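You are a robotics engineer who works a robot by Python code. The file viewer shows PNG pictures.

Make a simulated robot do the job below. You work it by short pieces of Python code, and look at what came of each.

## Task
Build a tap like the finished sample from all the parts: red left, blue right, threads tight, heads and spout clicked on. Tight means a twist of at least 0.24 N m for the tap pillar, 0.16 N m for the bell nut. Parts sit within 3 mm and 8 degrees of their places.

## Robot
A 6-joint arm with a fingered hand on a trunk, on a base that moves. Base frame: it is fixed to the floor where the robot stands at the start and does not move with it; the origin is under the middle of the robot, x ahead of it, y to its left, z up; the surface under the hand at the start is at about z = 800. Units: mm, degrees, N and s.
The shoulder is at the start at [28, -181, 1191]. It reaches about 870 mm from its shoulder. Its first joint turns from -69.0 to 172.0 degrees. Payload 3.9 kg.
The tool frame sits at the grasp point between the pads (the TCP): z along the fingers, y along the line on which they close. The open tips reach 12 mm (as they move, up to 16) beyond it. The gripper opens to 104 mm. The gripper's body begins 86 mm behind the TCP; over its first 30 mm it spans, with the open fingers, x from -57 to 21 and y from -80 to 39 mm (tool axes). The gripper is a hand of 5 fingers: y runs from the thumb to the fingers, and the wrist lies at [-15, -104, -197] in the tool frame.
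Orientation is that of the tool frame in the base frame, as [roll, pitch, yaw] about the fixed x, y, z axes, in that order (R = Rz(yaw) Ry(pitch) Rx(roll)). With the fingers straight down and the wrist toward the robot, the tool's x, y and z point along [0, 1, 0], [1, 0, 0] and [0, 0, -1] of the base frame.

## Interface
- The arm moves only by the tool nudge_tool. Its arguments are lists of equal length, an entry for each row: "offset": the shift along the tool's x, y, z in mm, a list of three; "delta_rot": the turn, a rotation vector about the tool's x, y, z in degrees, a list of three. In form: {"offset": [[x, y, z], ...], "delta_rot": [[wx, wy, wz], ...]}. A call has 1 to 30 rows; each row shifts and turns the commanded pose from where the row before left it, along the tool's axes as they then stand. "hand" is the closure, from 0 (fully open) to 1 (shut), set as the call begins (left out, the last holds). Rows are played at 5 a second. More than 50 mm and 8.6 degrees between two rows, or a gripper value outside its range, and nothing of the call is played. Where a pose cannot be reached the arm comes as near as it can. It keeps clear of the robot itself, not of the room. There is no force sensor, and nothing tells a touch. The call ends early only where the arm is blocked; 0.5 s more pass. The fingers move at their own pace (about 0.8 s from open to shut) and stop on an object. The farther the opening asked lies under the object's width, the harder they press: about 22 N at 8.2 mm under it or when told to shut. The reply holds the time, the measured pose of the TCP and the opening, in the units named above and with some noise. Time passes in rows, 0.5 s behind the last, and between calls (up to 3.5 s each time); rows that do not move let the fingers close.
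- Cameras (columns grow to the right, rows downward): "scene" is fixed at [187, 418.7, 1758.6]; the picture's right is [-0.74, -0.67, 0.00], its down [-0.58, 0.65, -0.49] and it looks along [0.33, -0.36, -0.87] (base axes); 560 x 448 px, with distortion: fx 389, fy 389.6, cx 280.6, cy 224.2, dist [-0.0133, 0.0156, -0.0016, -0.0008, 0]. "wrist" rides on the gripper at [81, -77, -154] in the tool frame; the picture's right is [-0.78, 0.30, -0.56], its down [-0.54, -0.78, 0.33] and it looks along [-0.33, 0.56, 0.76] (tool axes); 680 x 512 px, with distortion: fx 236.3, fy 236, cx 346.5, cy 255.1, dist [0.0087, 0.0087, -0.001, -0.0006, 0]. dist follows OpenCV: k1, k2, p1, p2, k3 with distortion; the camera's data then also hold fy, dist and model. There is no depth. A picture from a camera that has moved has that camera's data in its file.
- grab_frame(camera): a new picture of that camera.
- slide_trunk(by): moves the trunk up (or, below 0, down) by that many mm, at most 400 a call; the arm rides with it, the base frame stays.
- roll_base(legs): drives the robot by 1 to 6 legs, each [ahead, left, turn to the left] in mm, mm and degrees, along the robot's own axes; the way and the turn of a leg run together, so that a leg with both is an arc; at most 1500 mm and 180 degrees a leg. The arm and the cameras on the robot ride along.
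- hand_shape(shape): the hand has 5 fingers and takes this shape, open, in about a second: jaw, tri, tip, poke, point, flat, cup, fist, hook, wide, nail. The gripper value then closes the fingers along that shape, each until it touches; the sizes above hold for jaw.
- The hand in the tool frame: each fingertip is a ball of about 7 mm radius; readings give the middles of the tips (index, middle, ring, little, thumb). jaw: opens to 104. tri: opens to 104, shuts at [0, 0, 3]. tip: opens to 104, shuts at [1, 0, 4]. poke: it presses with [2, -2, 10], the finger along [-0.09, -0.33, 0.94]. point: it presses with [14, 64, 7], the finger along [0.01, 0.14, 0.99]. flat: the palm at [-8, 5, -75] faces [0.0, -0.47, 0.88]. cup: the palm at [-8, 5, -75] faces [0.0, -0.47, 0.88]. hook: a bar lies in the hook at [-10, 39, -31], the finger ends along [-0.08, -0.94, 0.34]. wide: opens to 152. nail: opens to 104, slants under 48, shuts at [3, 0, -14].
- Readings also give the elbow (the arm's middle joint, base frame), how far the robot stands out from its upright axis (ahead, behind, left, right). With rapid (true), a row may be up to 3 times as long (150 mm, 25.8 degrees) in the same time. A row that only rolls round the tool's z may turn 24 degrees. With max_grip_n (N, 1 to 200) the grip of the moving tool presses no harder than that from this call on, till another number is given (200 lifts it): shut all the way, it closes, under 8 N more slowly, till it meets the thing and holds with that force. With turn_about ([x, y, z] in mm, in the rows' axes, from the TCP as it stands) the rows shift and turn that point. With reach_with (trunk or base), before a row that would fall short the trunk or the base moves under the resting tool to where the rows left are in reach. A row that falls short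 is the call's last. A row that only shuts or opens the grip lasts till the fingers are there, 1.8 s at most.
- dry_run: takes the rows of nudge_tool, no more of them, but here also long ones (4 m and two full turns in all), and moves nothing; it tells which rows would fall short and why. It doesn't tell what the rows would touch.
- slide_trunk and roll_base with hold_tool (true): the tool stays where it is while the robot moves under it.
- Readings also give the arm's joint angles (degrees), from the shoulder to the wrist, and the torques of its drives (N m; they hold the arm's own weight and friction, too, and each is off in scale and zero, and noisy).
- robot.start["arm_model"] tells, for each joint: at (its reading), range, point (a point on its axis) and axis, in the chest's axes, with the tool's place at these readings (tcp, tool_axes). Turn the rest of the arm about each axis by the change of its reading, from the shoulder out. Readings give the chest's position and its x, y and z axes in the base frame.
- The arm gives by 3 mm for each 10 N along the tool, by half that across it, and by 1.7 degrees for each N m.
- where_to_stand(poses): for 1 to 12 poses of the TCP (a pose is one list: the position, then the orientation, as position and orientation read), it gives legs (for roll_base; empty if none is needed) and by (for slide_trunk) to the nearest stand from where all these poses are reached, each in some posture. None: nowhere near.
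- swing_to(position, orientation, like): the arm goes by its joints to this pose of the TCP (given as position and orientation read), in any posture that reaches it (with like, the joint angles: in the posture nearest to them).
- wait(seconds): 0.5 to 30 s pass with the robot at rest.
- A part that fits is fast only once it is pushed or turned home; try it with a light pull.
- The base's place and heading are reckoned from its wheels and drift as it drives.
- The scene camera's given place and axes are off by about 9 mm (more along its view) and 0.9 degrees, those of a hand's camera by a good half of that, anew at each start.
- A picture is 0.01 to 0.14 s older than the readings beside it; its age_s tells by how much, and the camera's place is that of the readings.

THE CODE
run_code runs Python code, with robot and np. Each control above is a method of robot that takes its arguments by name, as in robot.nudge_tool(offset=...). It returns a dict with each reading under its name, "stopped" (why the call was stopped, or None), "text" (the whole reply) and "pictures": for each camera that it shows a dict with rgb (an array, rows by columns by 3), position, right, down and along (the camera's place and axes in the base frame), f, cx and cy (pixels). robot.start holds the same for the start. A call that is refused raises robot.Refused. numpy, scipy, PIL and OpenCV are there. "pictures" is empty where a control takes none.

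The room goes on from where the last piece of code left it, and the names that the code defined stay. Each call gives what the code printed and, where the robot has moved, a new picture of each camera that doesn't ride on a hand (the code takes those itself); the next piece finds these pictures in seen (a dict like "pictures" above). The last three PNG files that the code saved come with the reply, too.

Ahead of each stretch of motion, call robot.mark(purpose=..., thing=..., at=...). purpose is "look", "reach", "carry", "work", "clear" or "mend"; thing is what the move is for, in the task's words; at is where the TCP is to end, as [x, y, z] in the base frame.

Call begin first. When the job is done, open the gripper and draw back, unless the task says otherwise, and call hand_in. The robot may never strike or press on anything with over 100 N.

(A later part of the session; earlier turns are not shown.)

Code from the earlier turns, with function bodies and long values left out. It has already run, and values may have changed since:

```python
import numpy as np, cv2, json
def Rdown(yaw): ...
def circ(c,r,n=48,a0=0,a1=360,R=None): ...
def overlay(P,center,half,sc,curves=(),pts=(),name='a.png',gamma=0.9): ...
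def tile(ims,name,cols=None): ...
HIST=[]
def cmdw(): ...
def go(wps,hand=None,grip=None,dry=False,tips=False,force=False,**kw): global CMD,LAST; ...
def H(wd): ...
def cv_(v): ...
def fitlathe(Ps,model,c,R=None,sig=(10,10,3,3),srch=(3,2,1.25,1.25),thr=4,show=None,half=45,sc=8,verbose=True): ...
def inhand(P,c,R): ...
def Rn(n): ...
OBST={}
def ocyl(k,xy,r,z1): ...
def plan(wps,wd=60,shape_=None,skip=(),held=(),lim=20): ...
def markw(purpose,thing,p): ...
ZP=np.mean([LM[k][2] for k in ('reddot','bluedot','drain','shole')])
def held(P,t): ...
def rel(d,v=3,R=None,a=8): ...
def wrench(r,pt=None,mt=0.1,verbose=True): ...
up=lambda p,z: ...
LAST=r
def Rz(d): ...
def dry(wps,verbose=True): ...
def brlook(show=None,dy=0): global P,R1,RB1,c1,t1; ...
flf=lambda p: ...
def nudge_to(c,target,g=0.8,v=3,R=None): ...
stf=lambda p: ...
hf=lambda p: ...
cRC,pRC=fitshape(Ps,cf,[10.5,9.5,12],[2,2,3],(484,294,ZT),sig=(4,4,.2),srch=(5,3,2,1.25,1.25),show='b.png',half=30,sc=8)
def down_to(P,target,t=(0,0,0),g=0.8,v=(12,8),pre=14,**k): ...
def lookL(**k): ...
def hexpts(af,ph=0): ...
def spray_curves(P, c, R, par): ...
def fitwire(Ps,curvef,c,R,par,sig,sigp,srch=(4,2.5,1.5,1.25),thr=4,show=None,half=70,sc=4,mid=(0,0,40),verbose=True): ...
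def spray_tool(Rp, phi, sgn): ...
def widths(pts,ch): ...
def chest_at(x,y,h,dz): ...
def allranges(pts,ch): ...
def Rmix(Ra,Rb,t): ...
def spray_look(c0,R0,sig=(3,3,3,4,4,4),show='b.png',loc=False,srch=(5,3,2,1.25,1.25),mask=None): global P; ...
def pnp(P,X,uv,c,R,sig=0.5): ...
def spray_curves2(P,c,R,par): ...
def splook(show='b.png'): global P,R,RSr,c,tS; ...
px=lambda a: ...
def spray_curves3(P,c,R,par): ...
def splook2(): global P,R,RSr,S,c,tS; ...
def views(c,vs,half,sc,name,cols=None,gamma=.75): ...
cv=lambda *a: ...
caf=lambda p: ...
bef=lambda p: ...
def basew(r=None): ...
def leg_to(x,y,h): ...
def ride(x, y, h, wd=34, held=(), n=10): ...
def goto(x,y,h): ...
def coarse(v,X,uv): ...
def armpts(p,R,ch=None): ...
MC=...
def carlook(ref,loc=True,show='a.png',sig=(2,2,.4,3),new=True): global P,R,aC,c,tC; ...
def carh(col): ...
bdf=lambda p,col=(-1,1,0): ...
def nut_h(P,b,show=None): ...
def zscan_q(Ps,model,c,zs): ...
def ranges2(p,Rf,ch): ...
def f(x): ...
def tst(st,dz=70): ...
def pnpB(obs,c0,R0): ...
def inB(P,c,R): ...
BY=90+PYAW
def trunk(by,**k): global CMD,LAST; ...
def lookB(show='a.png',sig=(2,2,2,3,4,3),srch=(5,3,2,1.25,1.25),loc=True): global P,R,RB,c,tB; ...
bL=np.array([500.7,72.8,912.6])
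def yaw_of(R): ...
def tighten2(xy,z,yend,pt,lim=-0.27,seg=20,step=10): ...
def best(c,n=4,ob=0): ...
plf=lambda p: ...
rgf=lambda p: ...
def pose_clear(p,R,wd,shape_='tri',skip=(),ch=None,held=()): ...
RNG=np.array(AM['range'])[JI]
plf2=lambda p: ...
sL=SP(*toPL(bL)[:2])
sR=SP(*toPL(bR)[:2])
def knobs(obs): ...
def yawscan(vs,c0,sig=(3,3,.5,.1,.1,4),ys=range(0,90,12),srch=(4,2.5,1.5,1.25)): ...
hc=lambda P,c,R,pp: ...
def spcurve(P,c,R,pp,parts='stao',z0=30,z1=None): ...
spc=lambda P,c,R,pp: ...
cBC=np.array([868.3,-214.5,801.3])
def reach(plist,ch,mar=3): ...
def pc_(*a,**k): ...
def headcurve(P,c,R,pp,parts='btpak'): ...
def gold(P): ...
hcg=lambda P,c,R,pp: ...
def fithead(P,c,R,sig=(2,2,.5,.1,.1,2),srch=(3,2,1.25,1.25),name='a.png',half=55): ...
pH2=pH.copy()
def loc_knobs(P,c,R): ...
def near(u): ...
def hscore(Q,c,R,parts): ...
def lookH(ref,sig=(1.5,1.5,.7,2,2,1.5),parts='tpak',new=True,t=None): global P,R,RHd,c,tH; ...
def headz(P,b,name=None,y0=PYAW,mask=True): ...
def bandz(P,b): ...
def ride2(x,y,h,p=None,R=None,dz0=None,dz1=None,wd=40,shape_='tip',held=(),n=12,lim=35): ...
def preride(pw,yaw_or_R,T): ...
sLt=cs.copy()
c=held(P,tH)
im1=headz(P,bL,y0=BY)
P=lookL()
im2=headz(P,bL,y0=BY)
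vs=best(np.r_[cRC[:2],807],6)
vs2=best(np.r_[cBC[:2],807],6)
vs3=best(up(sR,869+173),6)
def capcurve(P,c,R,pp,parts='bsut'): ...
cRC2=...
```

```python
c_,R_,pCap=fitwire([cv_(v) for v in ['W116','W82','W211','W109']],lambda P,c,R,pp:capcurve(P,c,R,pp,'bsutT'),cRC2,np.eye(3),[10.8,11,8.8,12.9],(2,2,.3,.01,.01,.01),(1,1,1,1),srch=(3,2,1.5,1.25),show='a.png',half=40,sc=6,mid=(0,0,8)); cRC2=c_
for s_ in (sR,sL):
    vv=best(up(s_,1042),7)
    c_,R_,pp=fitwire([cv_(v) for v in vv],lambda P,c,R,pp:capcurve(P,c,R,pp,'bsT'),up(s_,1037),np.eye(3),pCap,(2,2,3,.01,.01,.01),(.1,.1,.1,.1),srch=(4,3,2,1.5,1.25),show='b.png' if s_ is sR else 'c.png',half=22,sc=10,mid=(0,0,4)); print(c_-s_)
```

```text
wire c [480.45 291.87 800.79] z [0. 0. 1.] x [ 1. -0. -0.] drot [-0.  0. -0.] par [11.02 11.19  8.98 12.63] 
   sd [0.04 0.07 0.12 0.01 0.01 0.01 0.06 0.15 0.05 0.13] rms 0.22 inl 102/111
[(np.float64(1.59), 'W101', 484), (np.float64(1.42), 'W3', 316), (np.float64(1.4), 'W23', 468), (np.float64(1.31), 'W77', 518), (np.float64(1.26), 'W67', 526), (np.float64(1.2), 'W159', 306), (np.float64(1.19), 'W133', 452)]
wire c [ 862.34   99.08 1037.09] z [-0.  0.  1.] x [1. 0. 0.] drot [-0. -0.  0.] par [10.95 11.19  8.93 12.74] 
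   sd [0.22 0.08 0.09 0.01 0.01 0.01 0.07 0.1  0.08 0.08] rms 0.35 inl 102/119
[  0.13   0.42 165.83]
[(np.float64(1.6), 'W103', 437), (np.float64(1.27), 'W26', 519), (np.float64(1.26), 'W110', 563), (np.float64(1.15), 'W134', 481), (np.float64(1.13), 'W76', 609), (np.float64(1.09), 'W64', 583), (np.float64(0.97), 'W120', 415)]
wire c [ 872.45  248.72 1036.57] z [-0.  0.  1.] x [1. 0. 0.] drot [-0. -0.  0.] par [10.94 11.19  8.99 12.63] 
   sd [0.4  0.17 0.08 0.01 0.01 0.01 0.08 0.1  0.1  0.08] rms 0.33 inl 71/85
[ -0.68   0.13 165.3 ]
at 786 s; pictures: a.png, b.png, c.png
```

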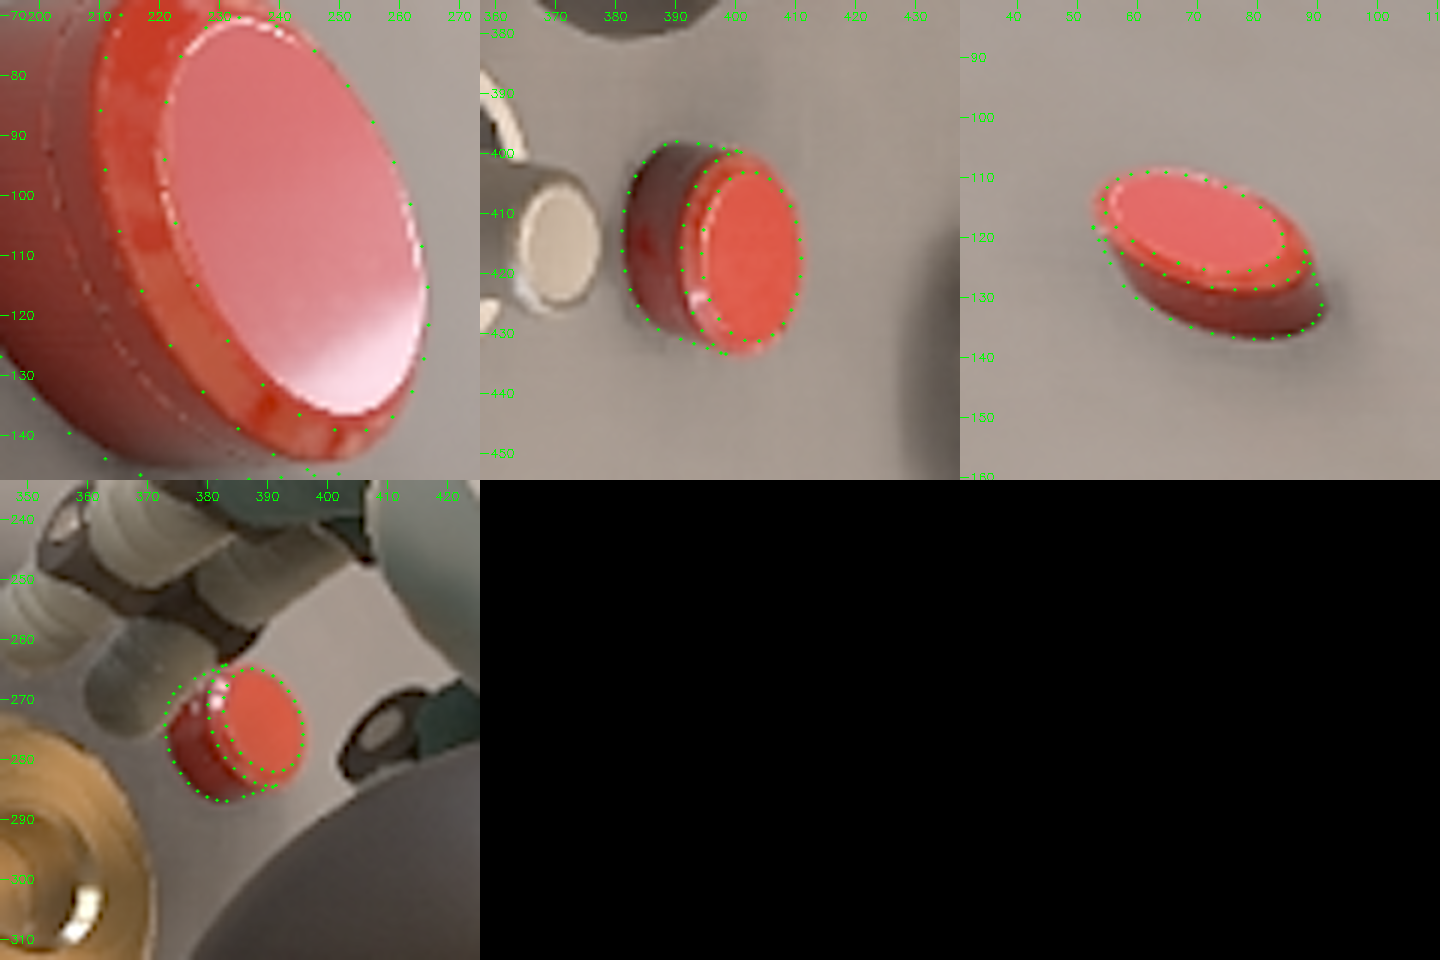

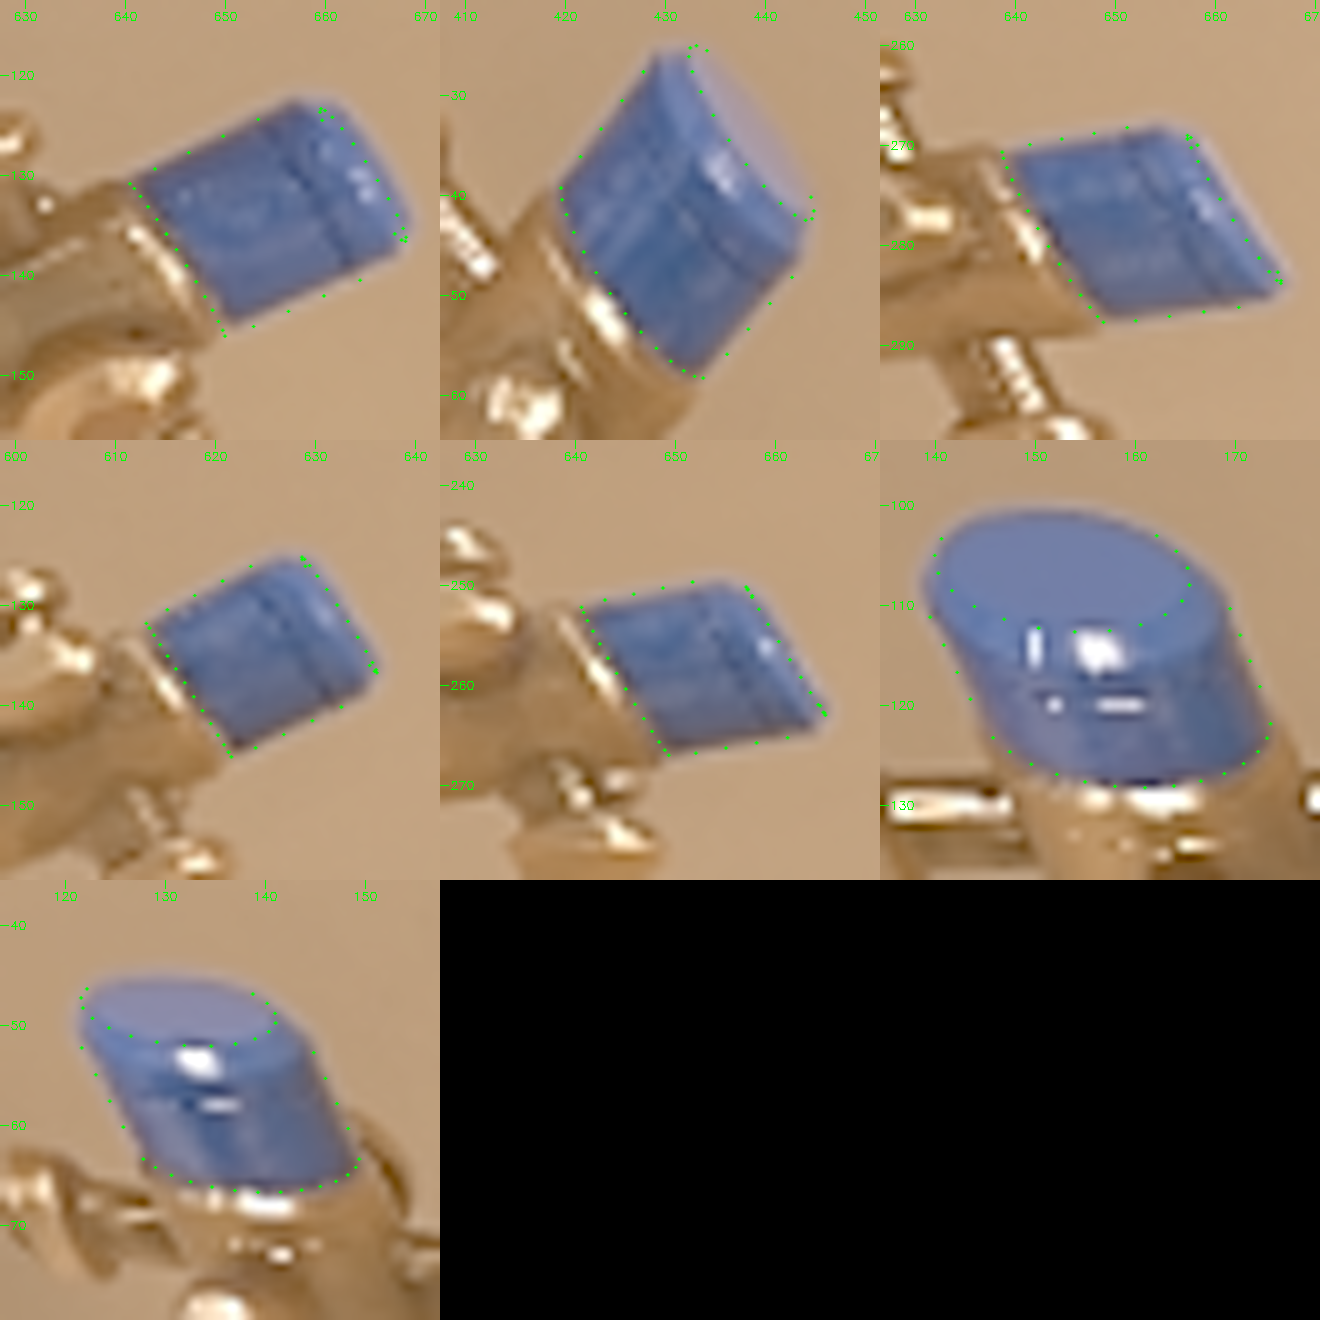

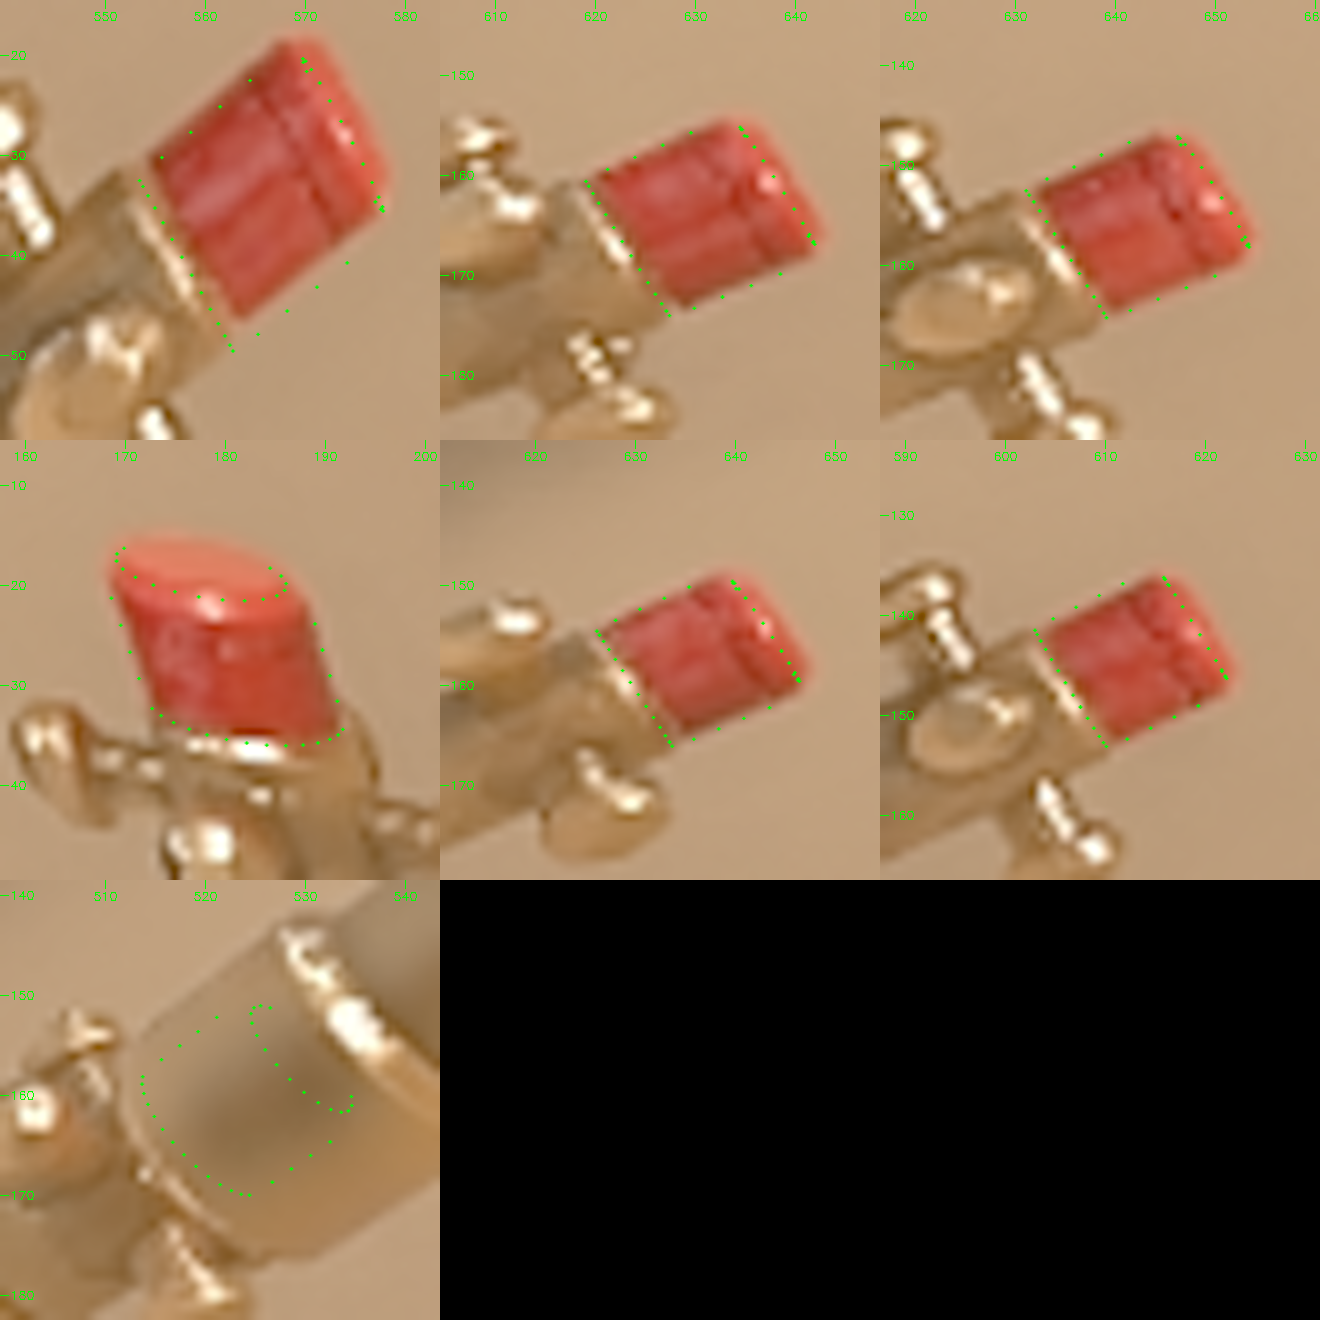

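```python
for h in HIST[-40:-24]:
    (pc,_),(pm,_),r=h; x=wrench(r,verbose=False); print(r['time_s'],r['shape'],pm.round(1),x[:3].round(1),r['width'],r['fingertips'][0],r['fingertips'][1],r['fingertips'][4])
OBST['headL']=ocyl(*bL[:2],29,ZP+163) if False else ('c',np.array([500.2,72.5]),29,ZP+163); OBST['postL']=('c',np.array([500.2,72.5]),12,ZP+173)
for y in range(150,211,10):
    print(y,[pc_(np.r_[cRC2[:2],z],Rdown(y),36,'tri',skip=('redcap',)) for z in (812,870)])
```

```text
703.7 tri [399.4   4.5 881.3] [-0.4 -0.2  1. ] 41.2 [8.1, 26.0, 4.2] [-8.0, 26.6, 3.5] [-1.9, -32.1, 3.5]
704.8 tri [398.4   5.8 872.2] [-0.3 -0.1  0.9] 41.4 [9.1, 24.9, 4.6] [-8.0, 26.6, 3.5] [0.0, -32.2, 3.1]
705.9 tri [398.9   6.3 860.5] [ 0.1 -0.2  0. ] 41.6 [9.1, 24.9, 4.6] [-8.0, 26.6, 3.5] [0.0, -32.2, 3.1]
707.0 tri [398.7   5.3 857.8] [  1.7   1.  -12.1] 41.6 [9.1, 24.9, 4.6] [-7.9, 25.8, 2.4] [0.0, -32.7, 3.4]
707.6 tri [399.1   5.5 857.3] [ 0.1 -0.1 -2.7] 41.2 [9.1, 24.9, 4.6] [-8.9, 26.7, 3.9] [-0.3, -31.8, 3.0]
710.7 tri [403.7   5.1 942.6] [ 0.4  1.  -1.9] 67.5 [8.7, 41.2, 3.3] [-8.4, 41.1, 3.9] [-0.1, -41.8, 3.0]
716.4 tri [ 675.6 -344.3  844.8] [-0.3 -0.1  0.2] 52.7 [7.8, 33.2, 3.5] [-9.0, 34.3, 3.8] [0.2, -34.3, 3.7]
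717.9 tri [ 674.3 -345.3  813.4] [-0.3 -0.3  0.4] 52.7 [7.8, 33.2, 3.5] [-9.0, 34.3, 3.8] [0.2, -34.3, 3.7]
718.7 tri [ 676.5 -346.3  811.6] [ 1.5 -0.4 -8.3] 54.1 [8.2, 32.7, 3.8] [-9.1, 32.3, 4.6] [-0.5, -36.7, 3.1]
720.3 tri [ 678.4 -345.7  812.6] [ 0.5  0.1 -8.4] 34.7 [9.1, 17.4, 3.8] [-8.8, 13.9, 3.6] [-0.5, -36.7, 3.1]
721.7 tri [ 677.7 -346.9  810.6] [ 0.9 -1.1 -3.3] 24.4 [8.2, 12.1, 4.2] [-9.8, 11.0, 4.8] [-1.1, -33.8, 3.4]
723.5 tri [ 671.8 -341.3  843.3] [-1.1 -0.1  0.7] 22.1 [8.9, 12.1, 4.3] [-8.6, 11.4, 5.6] [0.1, -34.3, 2.2]
728.9 tri [506.2   0.4 992.9] [ 0.2  0.  -0. ] 22.4 [9.1, 12.4, 5.7] [-8.8, 10.6, 4.0] [0.1, -34.3, 2.2]
730.3 tri [503.9  -0.4 978.8] [ 0.5 -0.3 -0.4] 22.5 [9.1, 12.4, 5.7] [-9.4, 10.1, 4.2] [0.1, -34.3, 2.2]
732.4 tri [504.9  -0.6 952.8] [ 2.7 -0.5 -9.3] 23.9 [8.8, 10.8, 3.7] [-9.4, 10.1, 4.2] [-0.5, -34.3, 2.6]
732.9 tri [504.2  -1.6 954.1] [ 1.1 -1.8 -2.4] 23.9 [8.8, 10.8, 3.7] [-9.4, 10.1, 4.2] [-0.4, -34.2, 2.6]
150 ['-', '-']
160 ["q[19, -7, 94, -96] [(1, 'table', 'tip'), (43, 'wtable', 'fing')]", "q[22, -8, 101, -105] [(59, 'table', 'tip'), (62, 'wtable', 'tip')]"]
170 ["q[22, -6, 90, -100] [(1, 'table', 'tip'), (43, 'wtable', 'fing')]", "q[24, -6, 97, -109] [(59, 'table', 'tip'), (62, 'wtable', 'tip')]"]
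180 ["q[25, -5, 85, -105] [(1, 'table', 'tip'), (42, 'headL', 'fore')]", "q[27, -6, 93, -113] [(59, 'table', 'tip'), (63, 'wtable', 'tip')]"]
190 ["q[29, -6, 80, -109] [(1, 'table', 'tip'), (43, 'wtable', 'fing')]", '-']
200 ["q[32, -6, 74, -113] [(1, 'table', 'tip'), (43, 'wtable', 'curl')]", '-']
210 ['-', '-']
at 786 s; pictures: none, as the robot has not moved
```

```python
p,Rc=cmdw(); YRC=166
wp=[(p+[0,0,45],Rc,18,8),(np.array([492,160,1020.]),Rdown(146),35,8),(np.array([480,275,915.]),Rdown(YRC),35,8),(np.array([479,289,852.]),Rdown(YRC),25,8)]
Q=plan(wp,46,'tip',skip=('headL','postL','stemL','bellL')); dry(wp); print(np.round(Q)[::2],RNG.T)
```

```text
model q min [  22.   -6.   97.   31. -114.  -63.] max [ 31.  38. 114.  59. -94. -12.] bad []
clear 
14 rows
14 every row is in reach
[[  24.   36.  112.   57.  -94.  -15.]
 [  28.   38.  113.   59.  -98.  -12.]
 [  30.   27.  114.   57. -106.  -22.]
 [  30.   16.  113.   52. -112.  -32.]
 [  28.    5.  110.   44. -114.  -44.]
 [  26.   -4.  104.   35. -113.  -56.]
 [  23.   -5.  100.   32. -108.  -61.]] [[ -66.  -23.    2. -164. -115. -172.]
 [ 170.  147.  144.  164.  115.  172.]]
at 786 s; pictures: scene
```

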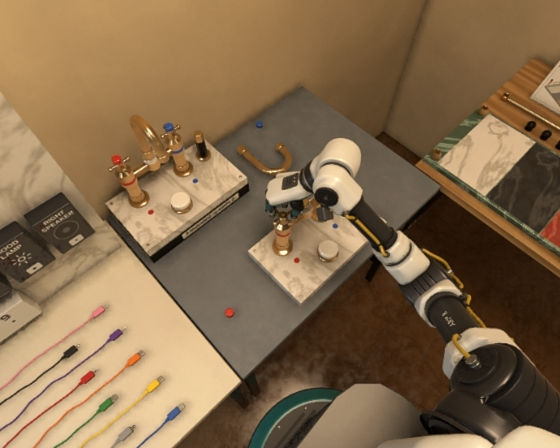

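```python
markw('clear','cross head',up(bL,1035))
go([rel([0,0,-3.5],4)]); wrench(LAST)
go([(None,2)],hand=H(46),tips=True)
p,Rc=cmdw(); YRC=164
go([(p+[0,0,48],Rc,18,8)]); wrench(LAST)
P=lookL(); headz(P,bL,'a.png',y0=BY); bandz(P,bL)
wp=[(np.array([492,165,1010.]),Rdown(140),35,8),(np.array([480,270,910.]),Rdown(158),35,8),(np.array([479,289,850.]),Rdown(YRC),25,8)]
Q=plan(wp,40,'tip'); 
if dry(wp):
    markw('reach','red cap',np.r_[cRC2[:2],812]); go(wp,hand=H(35),tips=True)
    P=lookL(); c,R,_=fitwire([P],lambda P,c,R,pp:capcurve(P,c,R,pCap,'bsutT'),cRC2,np.eye(3),[],(2,2,.3,.01,.01,.01),[],srch=(3,2,1.5,1.25),show='b.png',half=60,sc=7,mid=(0,0,8))
```

```text
t 786.7 pos [501.07  71.18 988.9 ] yaw 126.3 dev [1.07 0.74 7.07] rdev [-0.32 -0.38  0.43] w 18.3 stop None
   q [23.6, 34.6, 0.0, 111.6, 54.5, -94.1, -16.2] tau [12.33, 8.67, 0.27, 4.06, -1.07, 0.85, -0.17]
   F [ 1.8 -2.4 -0.9] M [-0.02 -0.03  0.04] sd Mz 0.06 dtau [-0.27  0.92 -0.53 -0.64  0.1  -0.17]
t 788.5 pos [501.77  71.16 987.7 ] yaw 126.4 dev [1.77 0.72 5.87] rdev [-0.42 -0.08  0.53] w 46.8 stop None
   q [23.8, 34.3, 0.0, 111.5, 54.1, -94.4, -16.4] tau [12.32, 8.04, 0.24, 4.67, -0.41, 0.73, -0.03]
   tips [[-0.1, 29.2, 4.4], [-8.7, -3.9, -47.6], [-25.0, -7.1, -56.7], [-35.5, -8.4, -62.5], [0.1, -30.9, 2.2]]
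t 789.7 pos [ 501.13   73.78 1034.  ] yaw 126.4 dev [1.14 3.33 4.17] rdev [-0.42 -0.08  0.53] w 46.8 stop None
   q [29.0, 35.9, 0.0, 113.7, 57.3, -99.8, -12.2] tau [12.69, 8.07, 0.33, 3.78, -0.34, 0.79, -0.08]
   F [ 0.6 -0.1 -0.8] M [0.04 0.01 0.11] sd Mz 0.06 dtau [-0.33  0.52 -0.26  0.09  0.03 -0.08]
W234
loc W234 [-0.1  -0.32 -0.03  0.05 -0.09  0.07]  rms 0.17 inl 193/198 ['reddot', 'bluedot', 'smp_red', 'eF', 'eN', 'eL', 'sFL', 'sNL', 'esN']
head z 136.99 yaw 84.4 [ 0.01 -0.13] [ 0.01 -0.01  1.  ] nut [-0.31 -0.55] [(667, np.float64(137.0)), (622, np.float64(139.1)), (603, np.float64(137.2)), (525, np.float64(139.5))]
nut z 110.40 [-0.1  -0.38]
model q min [  21.   -6.   98.   30. -111.  -62.] max [  29.   32.  116.   56. -101.  -16.] bad []
clear postL/tip 13@0, headL/tip 18@0
11 rows
11 every row is in reach
t 792.6 pos [479.29 289.33 855.4 ] yaw 164.3 dev [0.29 0.33 5.4 ] rdev [-0.59 -0.25  0.29] w 35.8 stop None
   q [21.9, -7.4, 0.0, 98.3, 28.4, -104.6, -61.7] tau [13.03, -1.77, 0.37, 6.14, 0.02, 0.39, -0.01]
   tips [[0.1, 24.1, 4.1], [-9.1, -4.1, -47.1], [-25.5, -7.9, -55.2], [-36.6, -7.6, -60.7], [0.0, -24.9, 3.2]]
W235
loc W235 [0. 0. 0. 0. 0. 0.]  rms nan inl 0/0 []
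wire c [479.12 290.66 800.79] z [0. 0. 1.] x [ 1. -0. -0.] drot [-0.  0. -0.] par [] 
   sd [0.18 0.13 0.3  0.01 0.01 0.01] rms 0.14 inl 31/34
at 793 s; pictures: scene, a.png, b.png
```

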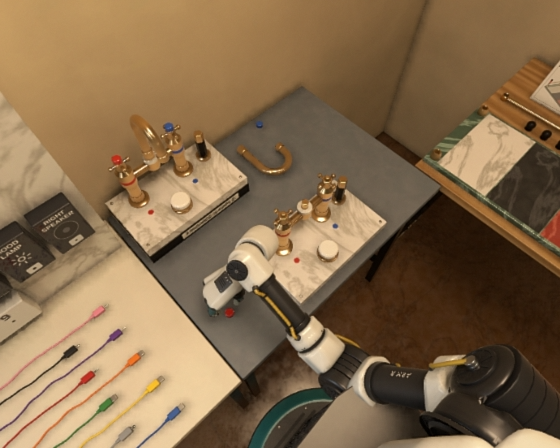

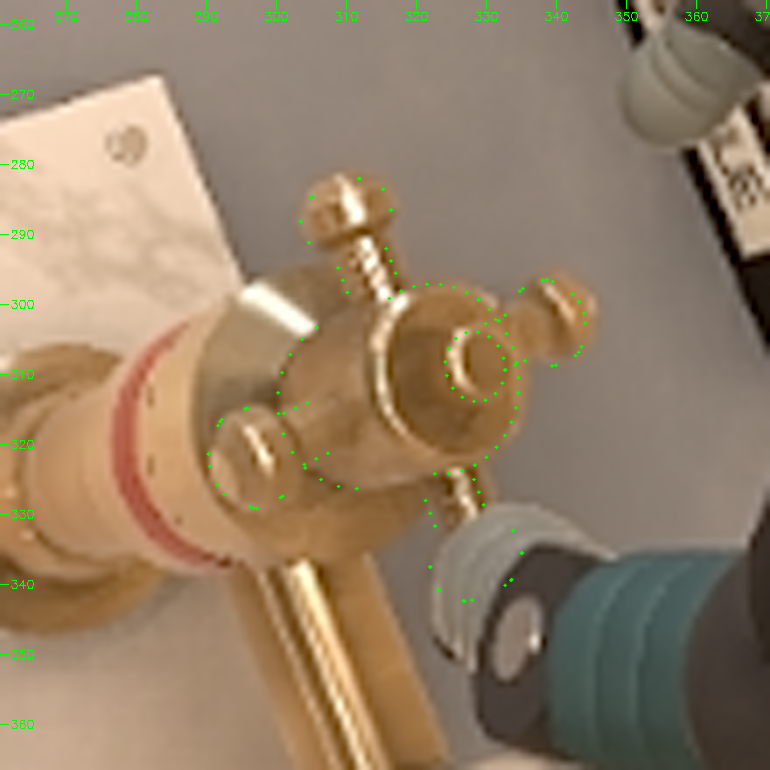

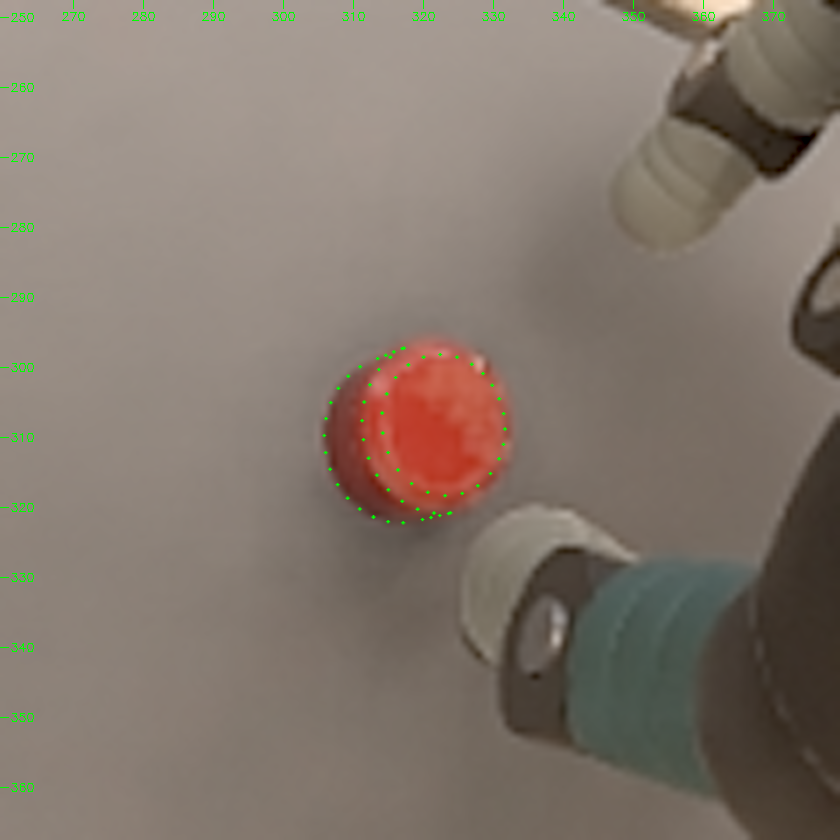

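```python
tp=np.array([0.3,0,3.7]); cC=c.copy()
down_to(P,np.r_[c[:2],800.9+9.0],tp,g=0.9,v=(14,6),tips=True); wrench(LAST)
def lookC(c0,R0=None,sig=(2,2,.3,.01,.01,.01),parts='bsutT',name='a.png',new=True,mask=None,half=55,srch=(3,2,1.5,1.25)):
    global P,c,R
    if new: P=lookL()
    if mask is not None: P['mask']=mask
    if callable(c0): c0,R0=c0(P)
    c,R,_=fitwire([P],lambda P,c,R,pp:capcurve(P,c,R,pCap,parts),c0,np.eye(3) if R0 is None else R0,[],sig,[],srch=srch,show=name,half=half,sc=8,mid=(0,0,8))
lookC(cC); print(held(P,tp)-c,P['tw'][0])
```

```text
t 794.0 pos [481.57 288.57 812.9 ] yaw 164.3 dev [ 2.11 -1.01  4.53] rdev [-0.63 -0.03  0.29] w 35.8 stop None
   q [20.3, -6.6, 0.0, 92.5, 28.6, -98.3, -65.2] tau [12.62, -2.12, 0.31, 6.52, -0.03, 0.38, -0.05]
   tips [[0.1, 24.1, 4.1], [-9.1, -4.1, -47.1], [-25.5, -7.9, -55.2], [-36.6, -7.6, -60.7], [0.0, -24.9, 3.2]]
   F [-0.1  0.   0.1] M [-0.03 -0.06  0.02] sd Mz 0.06 dtau [-0.57 -0.51  0.24 -0.04  0.04 -0.05]
W236
loc W236 [0. 0. 0. 0. 0. 0.]  rms nan inl 0/0 []
wire c [480.19 291.47 800.79] z [0. 0. 1.] x [ 1.  0. -0.] drot [-0.  0.  0.] par [] 
   sd [0.19 0.14 0.29 0.01 0.01 0.01] rms 0.16 inl 33/36
[ 0.47 -1.25  8.75] [480.95 290.18 813.24]
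at 794 s; pictures: scene, a.png
```

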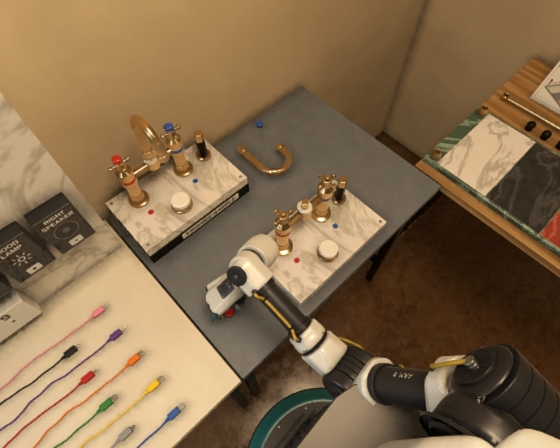

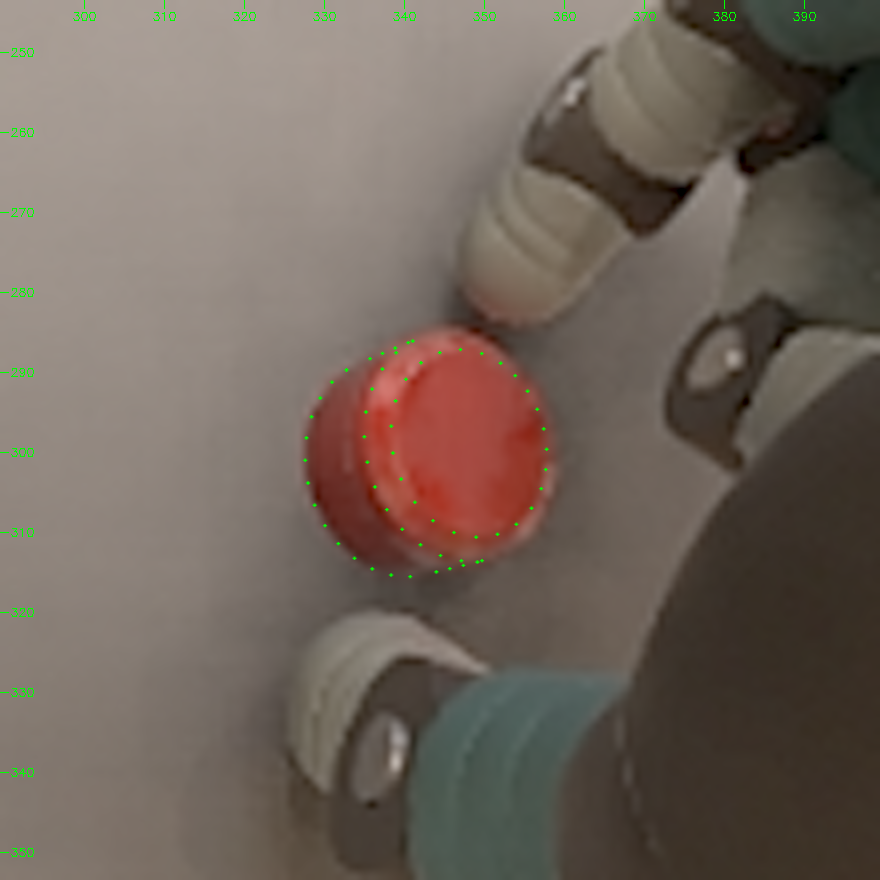

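```python
go([rel([-0.5,1.0,-1.1],2),(None,3)],hand=1,grip=15,tips=True); wrench(LAST)
lookC(cC,sig=(2,2,.3,2,2,.01),parts='suTt'); print(held(P,tp)-c); tC,aC=inhand(P,c,R)
```

```text
t 795.2 pos [479.7  289.62 812.8 ] yaw 164.2 dev [ 0.73 -0.96  5.53] rdev [-0.34 -0.11  0.19] w 17.4 stop None
   q [20.1, -6.5, 0.0, 92.8, 28.8, -98.3, -65.2] tau [11.7, -0.35, 0.24, 5.52, -0.38, 0.24, -0.1]
   tips [[-0.5, 18.5, 5.4], [-9.1, -4.1, -47.1], [-25.5, -7.9, -55.2], [-36.6, -7.6, -60.7], [0.1, -15.3, 2.4]]
   F [ 0.2 -1.3 -2.8] M [ 0.02 -0.02  0.04] sd Mz 0.06 dtau [-1.45  1.23 -0.76 -0.39 -0.11 -0.1 ]
W237
loc W237 [0. 0. 0. 0. 0. 0.]  rms nan inl 0/0 []
wire c [479.37 292.16 800.78] z [ 0.01 -0.    1.  ] x [ 1.    0.   -0.01] drot [ 0.23  0.75 -0.  ] par [] 
   sd [0.37 0.41 0.29 1.57 1.18 0.01] rms 0.14 inl 20/20
[-0.47 -1.87  7.58]
in hand [ 0.38  1.97 11.27] axis [-0.02 -0.01 -1.  ] tilt 1.0
at 795 s; pictures: scene, a.png
```

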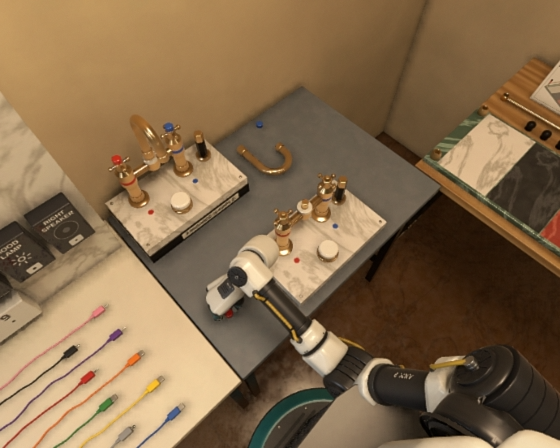

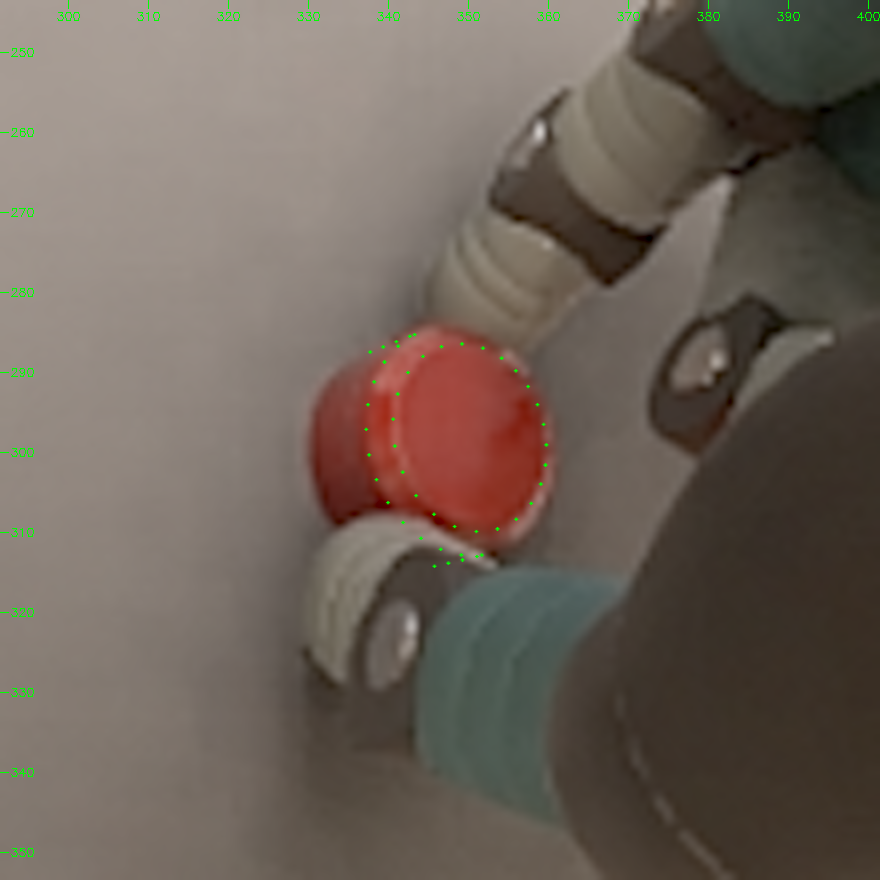

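```python
OBST.pop('redcap'); p,Rc=cmdw(); hC=[(0,2,5,12,'cap')]
wp=[(p+[0,0,16],Rc,8,8),(np.array([480,272,910.]),Rdown(158),30,8),(np.array([492,165,1015.]),Rdown(140),35,8),(np.array([499,95,1030.]),Rdown(131),30,8),(np.array([498,70,1024.]),Rdown(129),15,8)]
Q=plan(wp,18,'tip',held=hC)
if dry(wp):
    markw('carry','red cap',up(bL,1008)); go(wp,tips=True)
    MC2=MC.copy(); MC2[:306]=0; MC2[:,:328]=0
    lookC(lambda P:(held(P,tC),Rn(P['tw'][1]@aC)),sig=(1,1,.5,4,4,.01),parts='bsuTt',mask=MC2); tC,aC=inhand(P,c,R)
```

```text
model q min [  20.   -6.   93.   30. -111.  -65.] max [ 30.  38. 116.  61. -96. -16.] bad []
clear table/cap -1@0, postL/cap 3@14, table/tip 4@0, postL/tip 9@14, headL/cap 13@14, stemL/cap 16@14, headL/tip 18@14
15 rows
15 every row is in reach
t 798.9 pos [ 496.97   71.39 1030.7 ] yaw 129.4 dev [-1.03  1.39  6.7 ] rdev [-0.44 -0.1   0.39] w 17.6 stop None
   q [28.3, 37.4, 0.0, 113.3, 60.3, -98.9, -14.6] tau [12.67, 7.83, 0.26, 4.32, -0.5, 0.66, -0.06]
   tips [[0.5, 18.7, 4.1], [-8.9, -2.5, -59.3], [-24.9, -5.4, -65.0], [-37.1, -5.3, -70.5], [-0.3, -15.0, 3.3]]
W238
loc W238 [-0.05 -0.7  -0.99  0.11 -0.09  0.04]  rms 0.17 inl 190/197 ['reddot', 'bluedot', 'smp_red', 'eF', 'eN', 'eL', 'sFL', 'sNL', 'smp_sNL', 'esN']
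wire c [ 498.78   71.78 1019.68] z [-0.01 -0.01  1.  ] x [1.   0.   0.01] drot [-0.12 -0.95  0.  ] par [] 
   sd [0.46 0.33 0.45 1.66 1.56 0.01] rms 0.23 inl 20/24
in hand [-1.12  1.97 11.1 ] axis [-0.01 -0.02 -1.  ] tilt 1.0
at 799 s; pictures: scene, a.png
```

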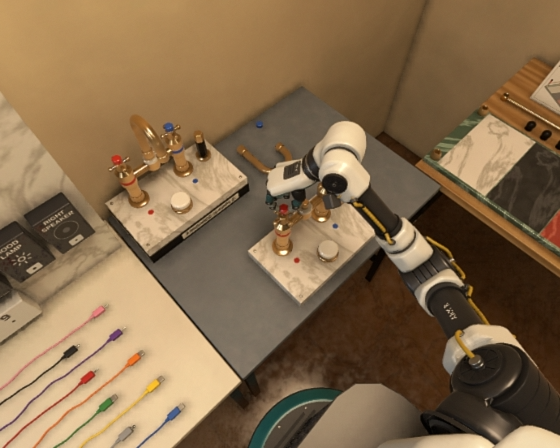

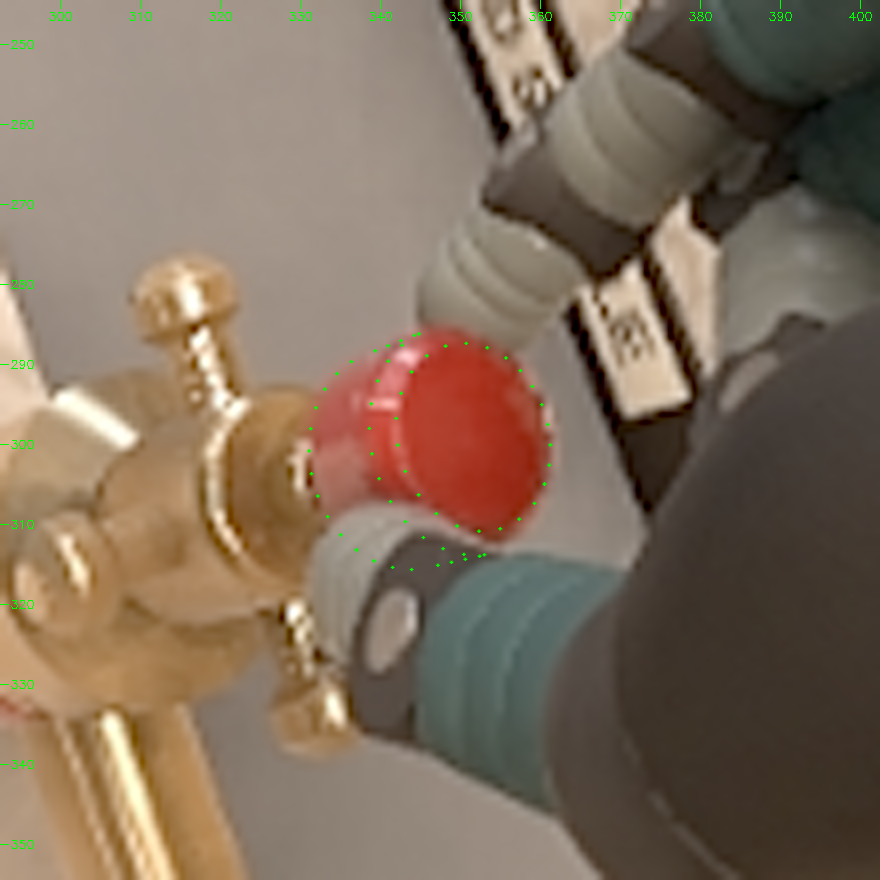

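```python
def headxy(P,b,y0,M=None):
    if M is None:
        M=np.zeros((512,680),np.uint8); M[:,329:]=1
    P['mask']=M
    c_,R_,_=fitwire([P],lambda P,c,R,pp:headcurve(P,c,R,pH2,'bak'),up(b,ZP+139.4),Rz(y0),[],(1.5,1.5,.1,.1,.1,2),[],srch=(2,1.5,1.25),verbose=False)
    cb_,_=fitlathe([P],[('c',20.94,18.1,-110,110),('c',20.94,0,-70,70)],up(b,ZP+110.7),sig=(1,1,.05,.01),srch=(2,1.25,1.25),verbose=False)
    print('head',c_,'yaw %.1f'%yaw_of(R_),'nut',cb_); return c_,R_,cb_
ch_,Rh_,cb_=headxy(P,bL,85); cC=c.copy()
overlay(P,ch_+[0,0,25],55,8,[ch_+headcurve(P,ch_,Rh_,pH2)[0]@Rh_.T,circ(up(cb_,ZP+128.8),20.94,50)],name='a.png',gamma=.7);
```

```text
head [500.22  72.71 970.19] yaw 85.4 nut [500.39  72.27 941.48]
at 799 s; pictures: a.png
```

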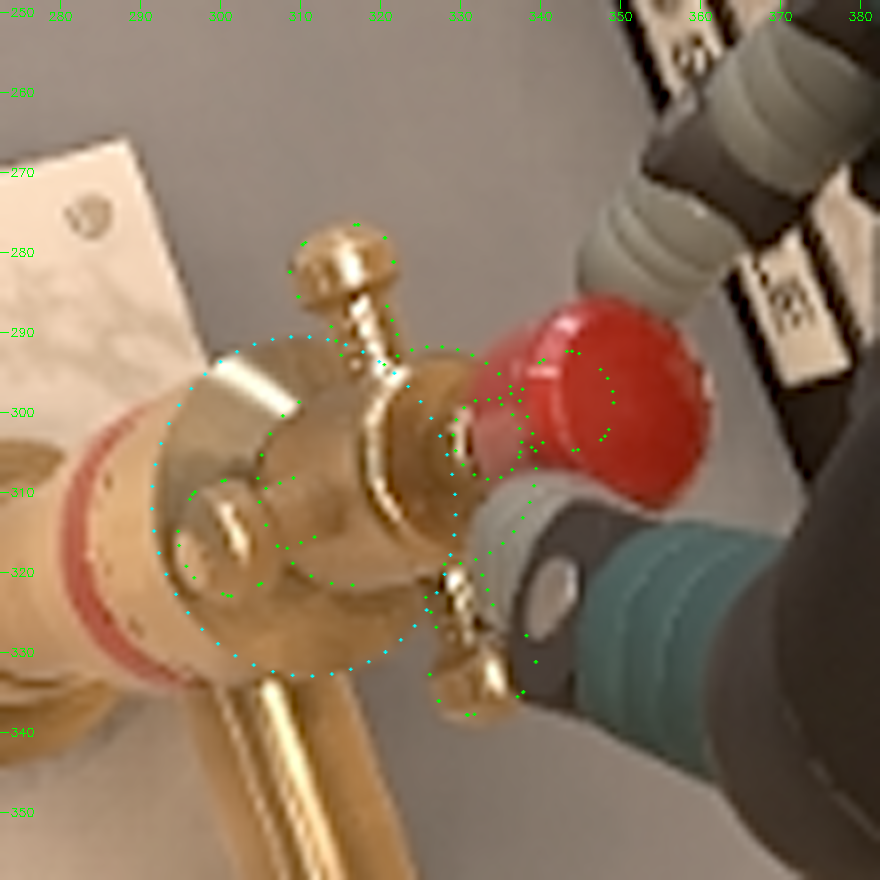

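```python
tgt=np.array([500.3,72.5,1006.8])
go([nudge_to(cC,tgt,g=0.8,v=6)])
lookC(lambda P:(held(P,tC),Rn(P['tw'][1]@aC)),sig=(.7,.7,.3,3,3,.01),parts='bsuTt',mask=MC2); tC,aC=inhand(P,c,R); cC=c.copy()
ch_,Rh_,cb_=headxy(P,bL,85); print(cC-ch_,cC-cb_); wrench(LAST)
```

```text
t 799.9 pos [ 498.98   71.63 1014.8 ] yaw 129.4 dev [-0.24  1.05  3.68] rdev [-0.44 -0.1   0.39] w 18.6 stop None
   q [26.8, 36.6, 0.0, 112.3, 59.0, -97.4, -16.2] tau [12.32, 8.83, 0.25, 4.09, -0.36, 0.82, -0.08]
W239
loc W239 [ 0.45 -0.23 -0.65  0.08  0.01 -0.  ]  rms 0.17 inl 185/192 ['reddot', 'bluedot', 'smp_red', 'eF', 'eN', 'eL', 'sFL', 'sNL', 'smp_sNL', 'esN']
wire c [ 499.81   71.75 1004.19] z [-0.01 -0.    1.  ] x [ 1.   -0.    0.01] drot [-0.16 -0.06  0.  ] par [] 
   sd [0.29 0.24 0.28 1.29 1.17 0.01] rms 0.21 inl 26/29
in hand [-0.62  1.79 11.15] axis [-0.   -0.02 -1.  ] tilt 1.0
head [499.8   72.55 970.18] yaw 85.0 nut [500.26  72.27 941.48]
[ 0.02 -0.8  34.  ] [-0.45 -0.51 62.7 ]
   F [ 0.4 -0.3 -0.4] M [ 0.05 -0.01  0.1 ] sd Mz 0.06 dtau [-0.5   0.97 -0.13  0.04  0.07 -0.08]
at 800 s; pictures: scene, a.png
```

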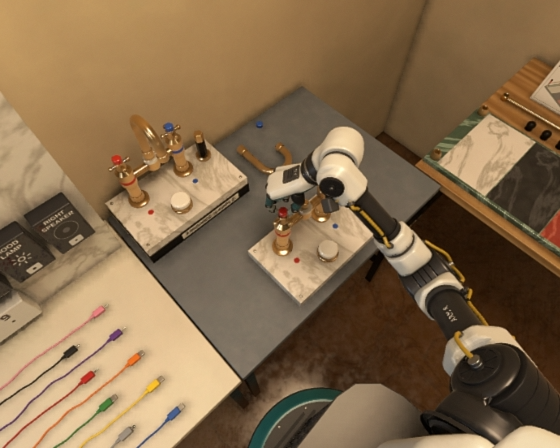

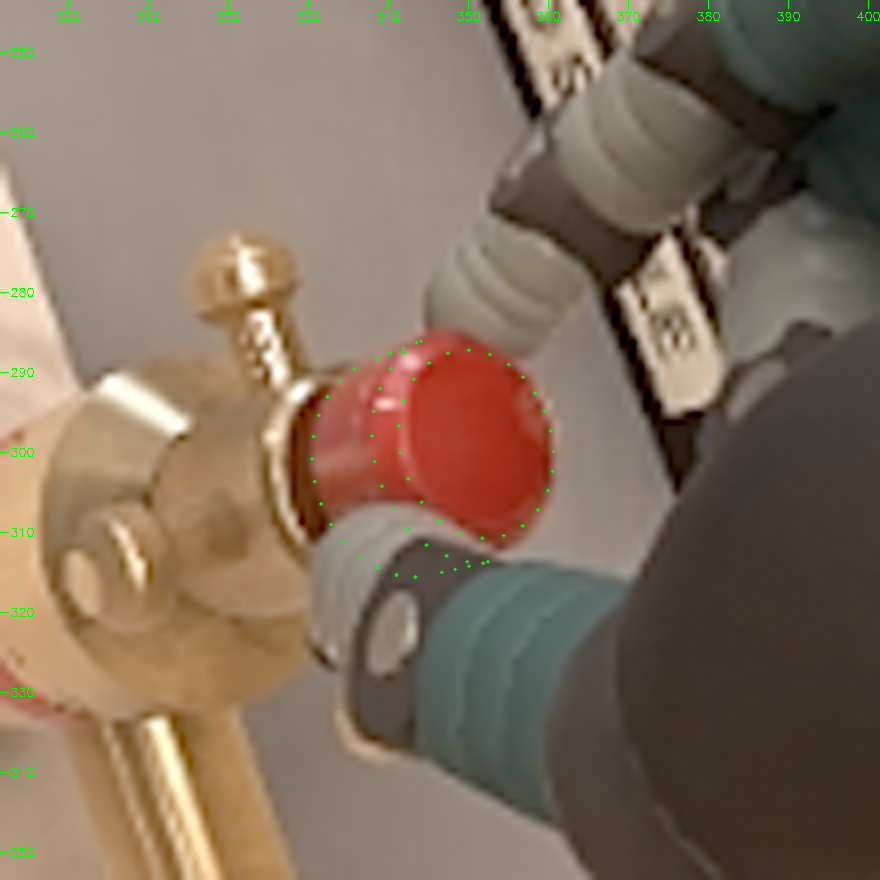

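```python
markw('work','red cap',up(bL,1007))
go([rel([0.2,0.6,-1.5],2),rel([0.2,0.6,-13],3)],tips=True); wrench(LAST)
lookC(lambda P:(held(P,tC),Rn(P['tw'][1]@aC)),sig=(.7,.7,1.5,3,3,.01),parts='bsuTt',mask=MC2); inhand(P,c,R); cC=c.copy()
ch_,Rh_,cb_=headxy(P,bL,85); print(cC-ch_,cC-cb_,cC[2]-ZP)
```

```text
t 801.4 pos [ 498.97   71.43 1006.1 ] yaw 129.4 dev [-0.44  0.25  7.98] rdev [-0.45 -0.24  0.39] w 19.4 stop None
   q [25.7, 36.1, 0.0, 111.9, 58.1, -96.2, -17.2] tau [10.65, 8.58, 0.28, 3.42, -0.41, 0.54, -0.07]
   tips [[0.0, 17.0, 4.0], [-8.9, -2.5, -59.3], [-24.9, -4.3, -65.3], [-37.1, -5.3, -70.5], [0.5, -14.5, 2.7]]
   F [ 0.5 -0.4 -3.5] M [ 0.04 -0.02  0.04] sd Mz 0.06 dtau [-2.11  0.72 -0.92 -0.01 -0.21 -0.07]
W240
loc W240 [ 0.37 -0.59 -0.45  0.07 -0.04 -0.01]  rms 0.25 inl 186/195 ['reddot', 'bluedot', 'smp_red', 'eF', 'eN', 'eL', 'sFL', 'sNL', 'smp_sNL', 'esN']
wire c [500.55  72.07 995.51] z [-0.01 -0.01  1.  ] x [ 1.   -0.    0.01] drot [0.6  0.18 0.  ] par [] 
   sd [0.54 0.31 0.81 1.52 1.39 0.01] rms 0.27 inl 19/22
in hand [-0.89  1.87 10.16] axis [-0.01 -0.02 -1.  ] tilt 1.4
head [500.    72.53 970.19] yaw 85.3 nut [500.29  72.07 941.48]
[ 0.55 -0.45 25.32] [ 0.26 -0.   54.03] 164.72595089652611
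at 801 s; pictures: scene, a.png
```

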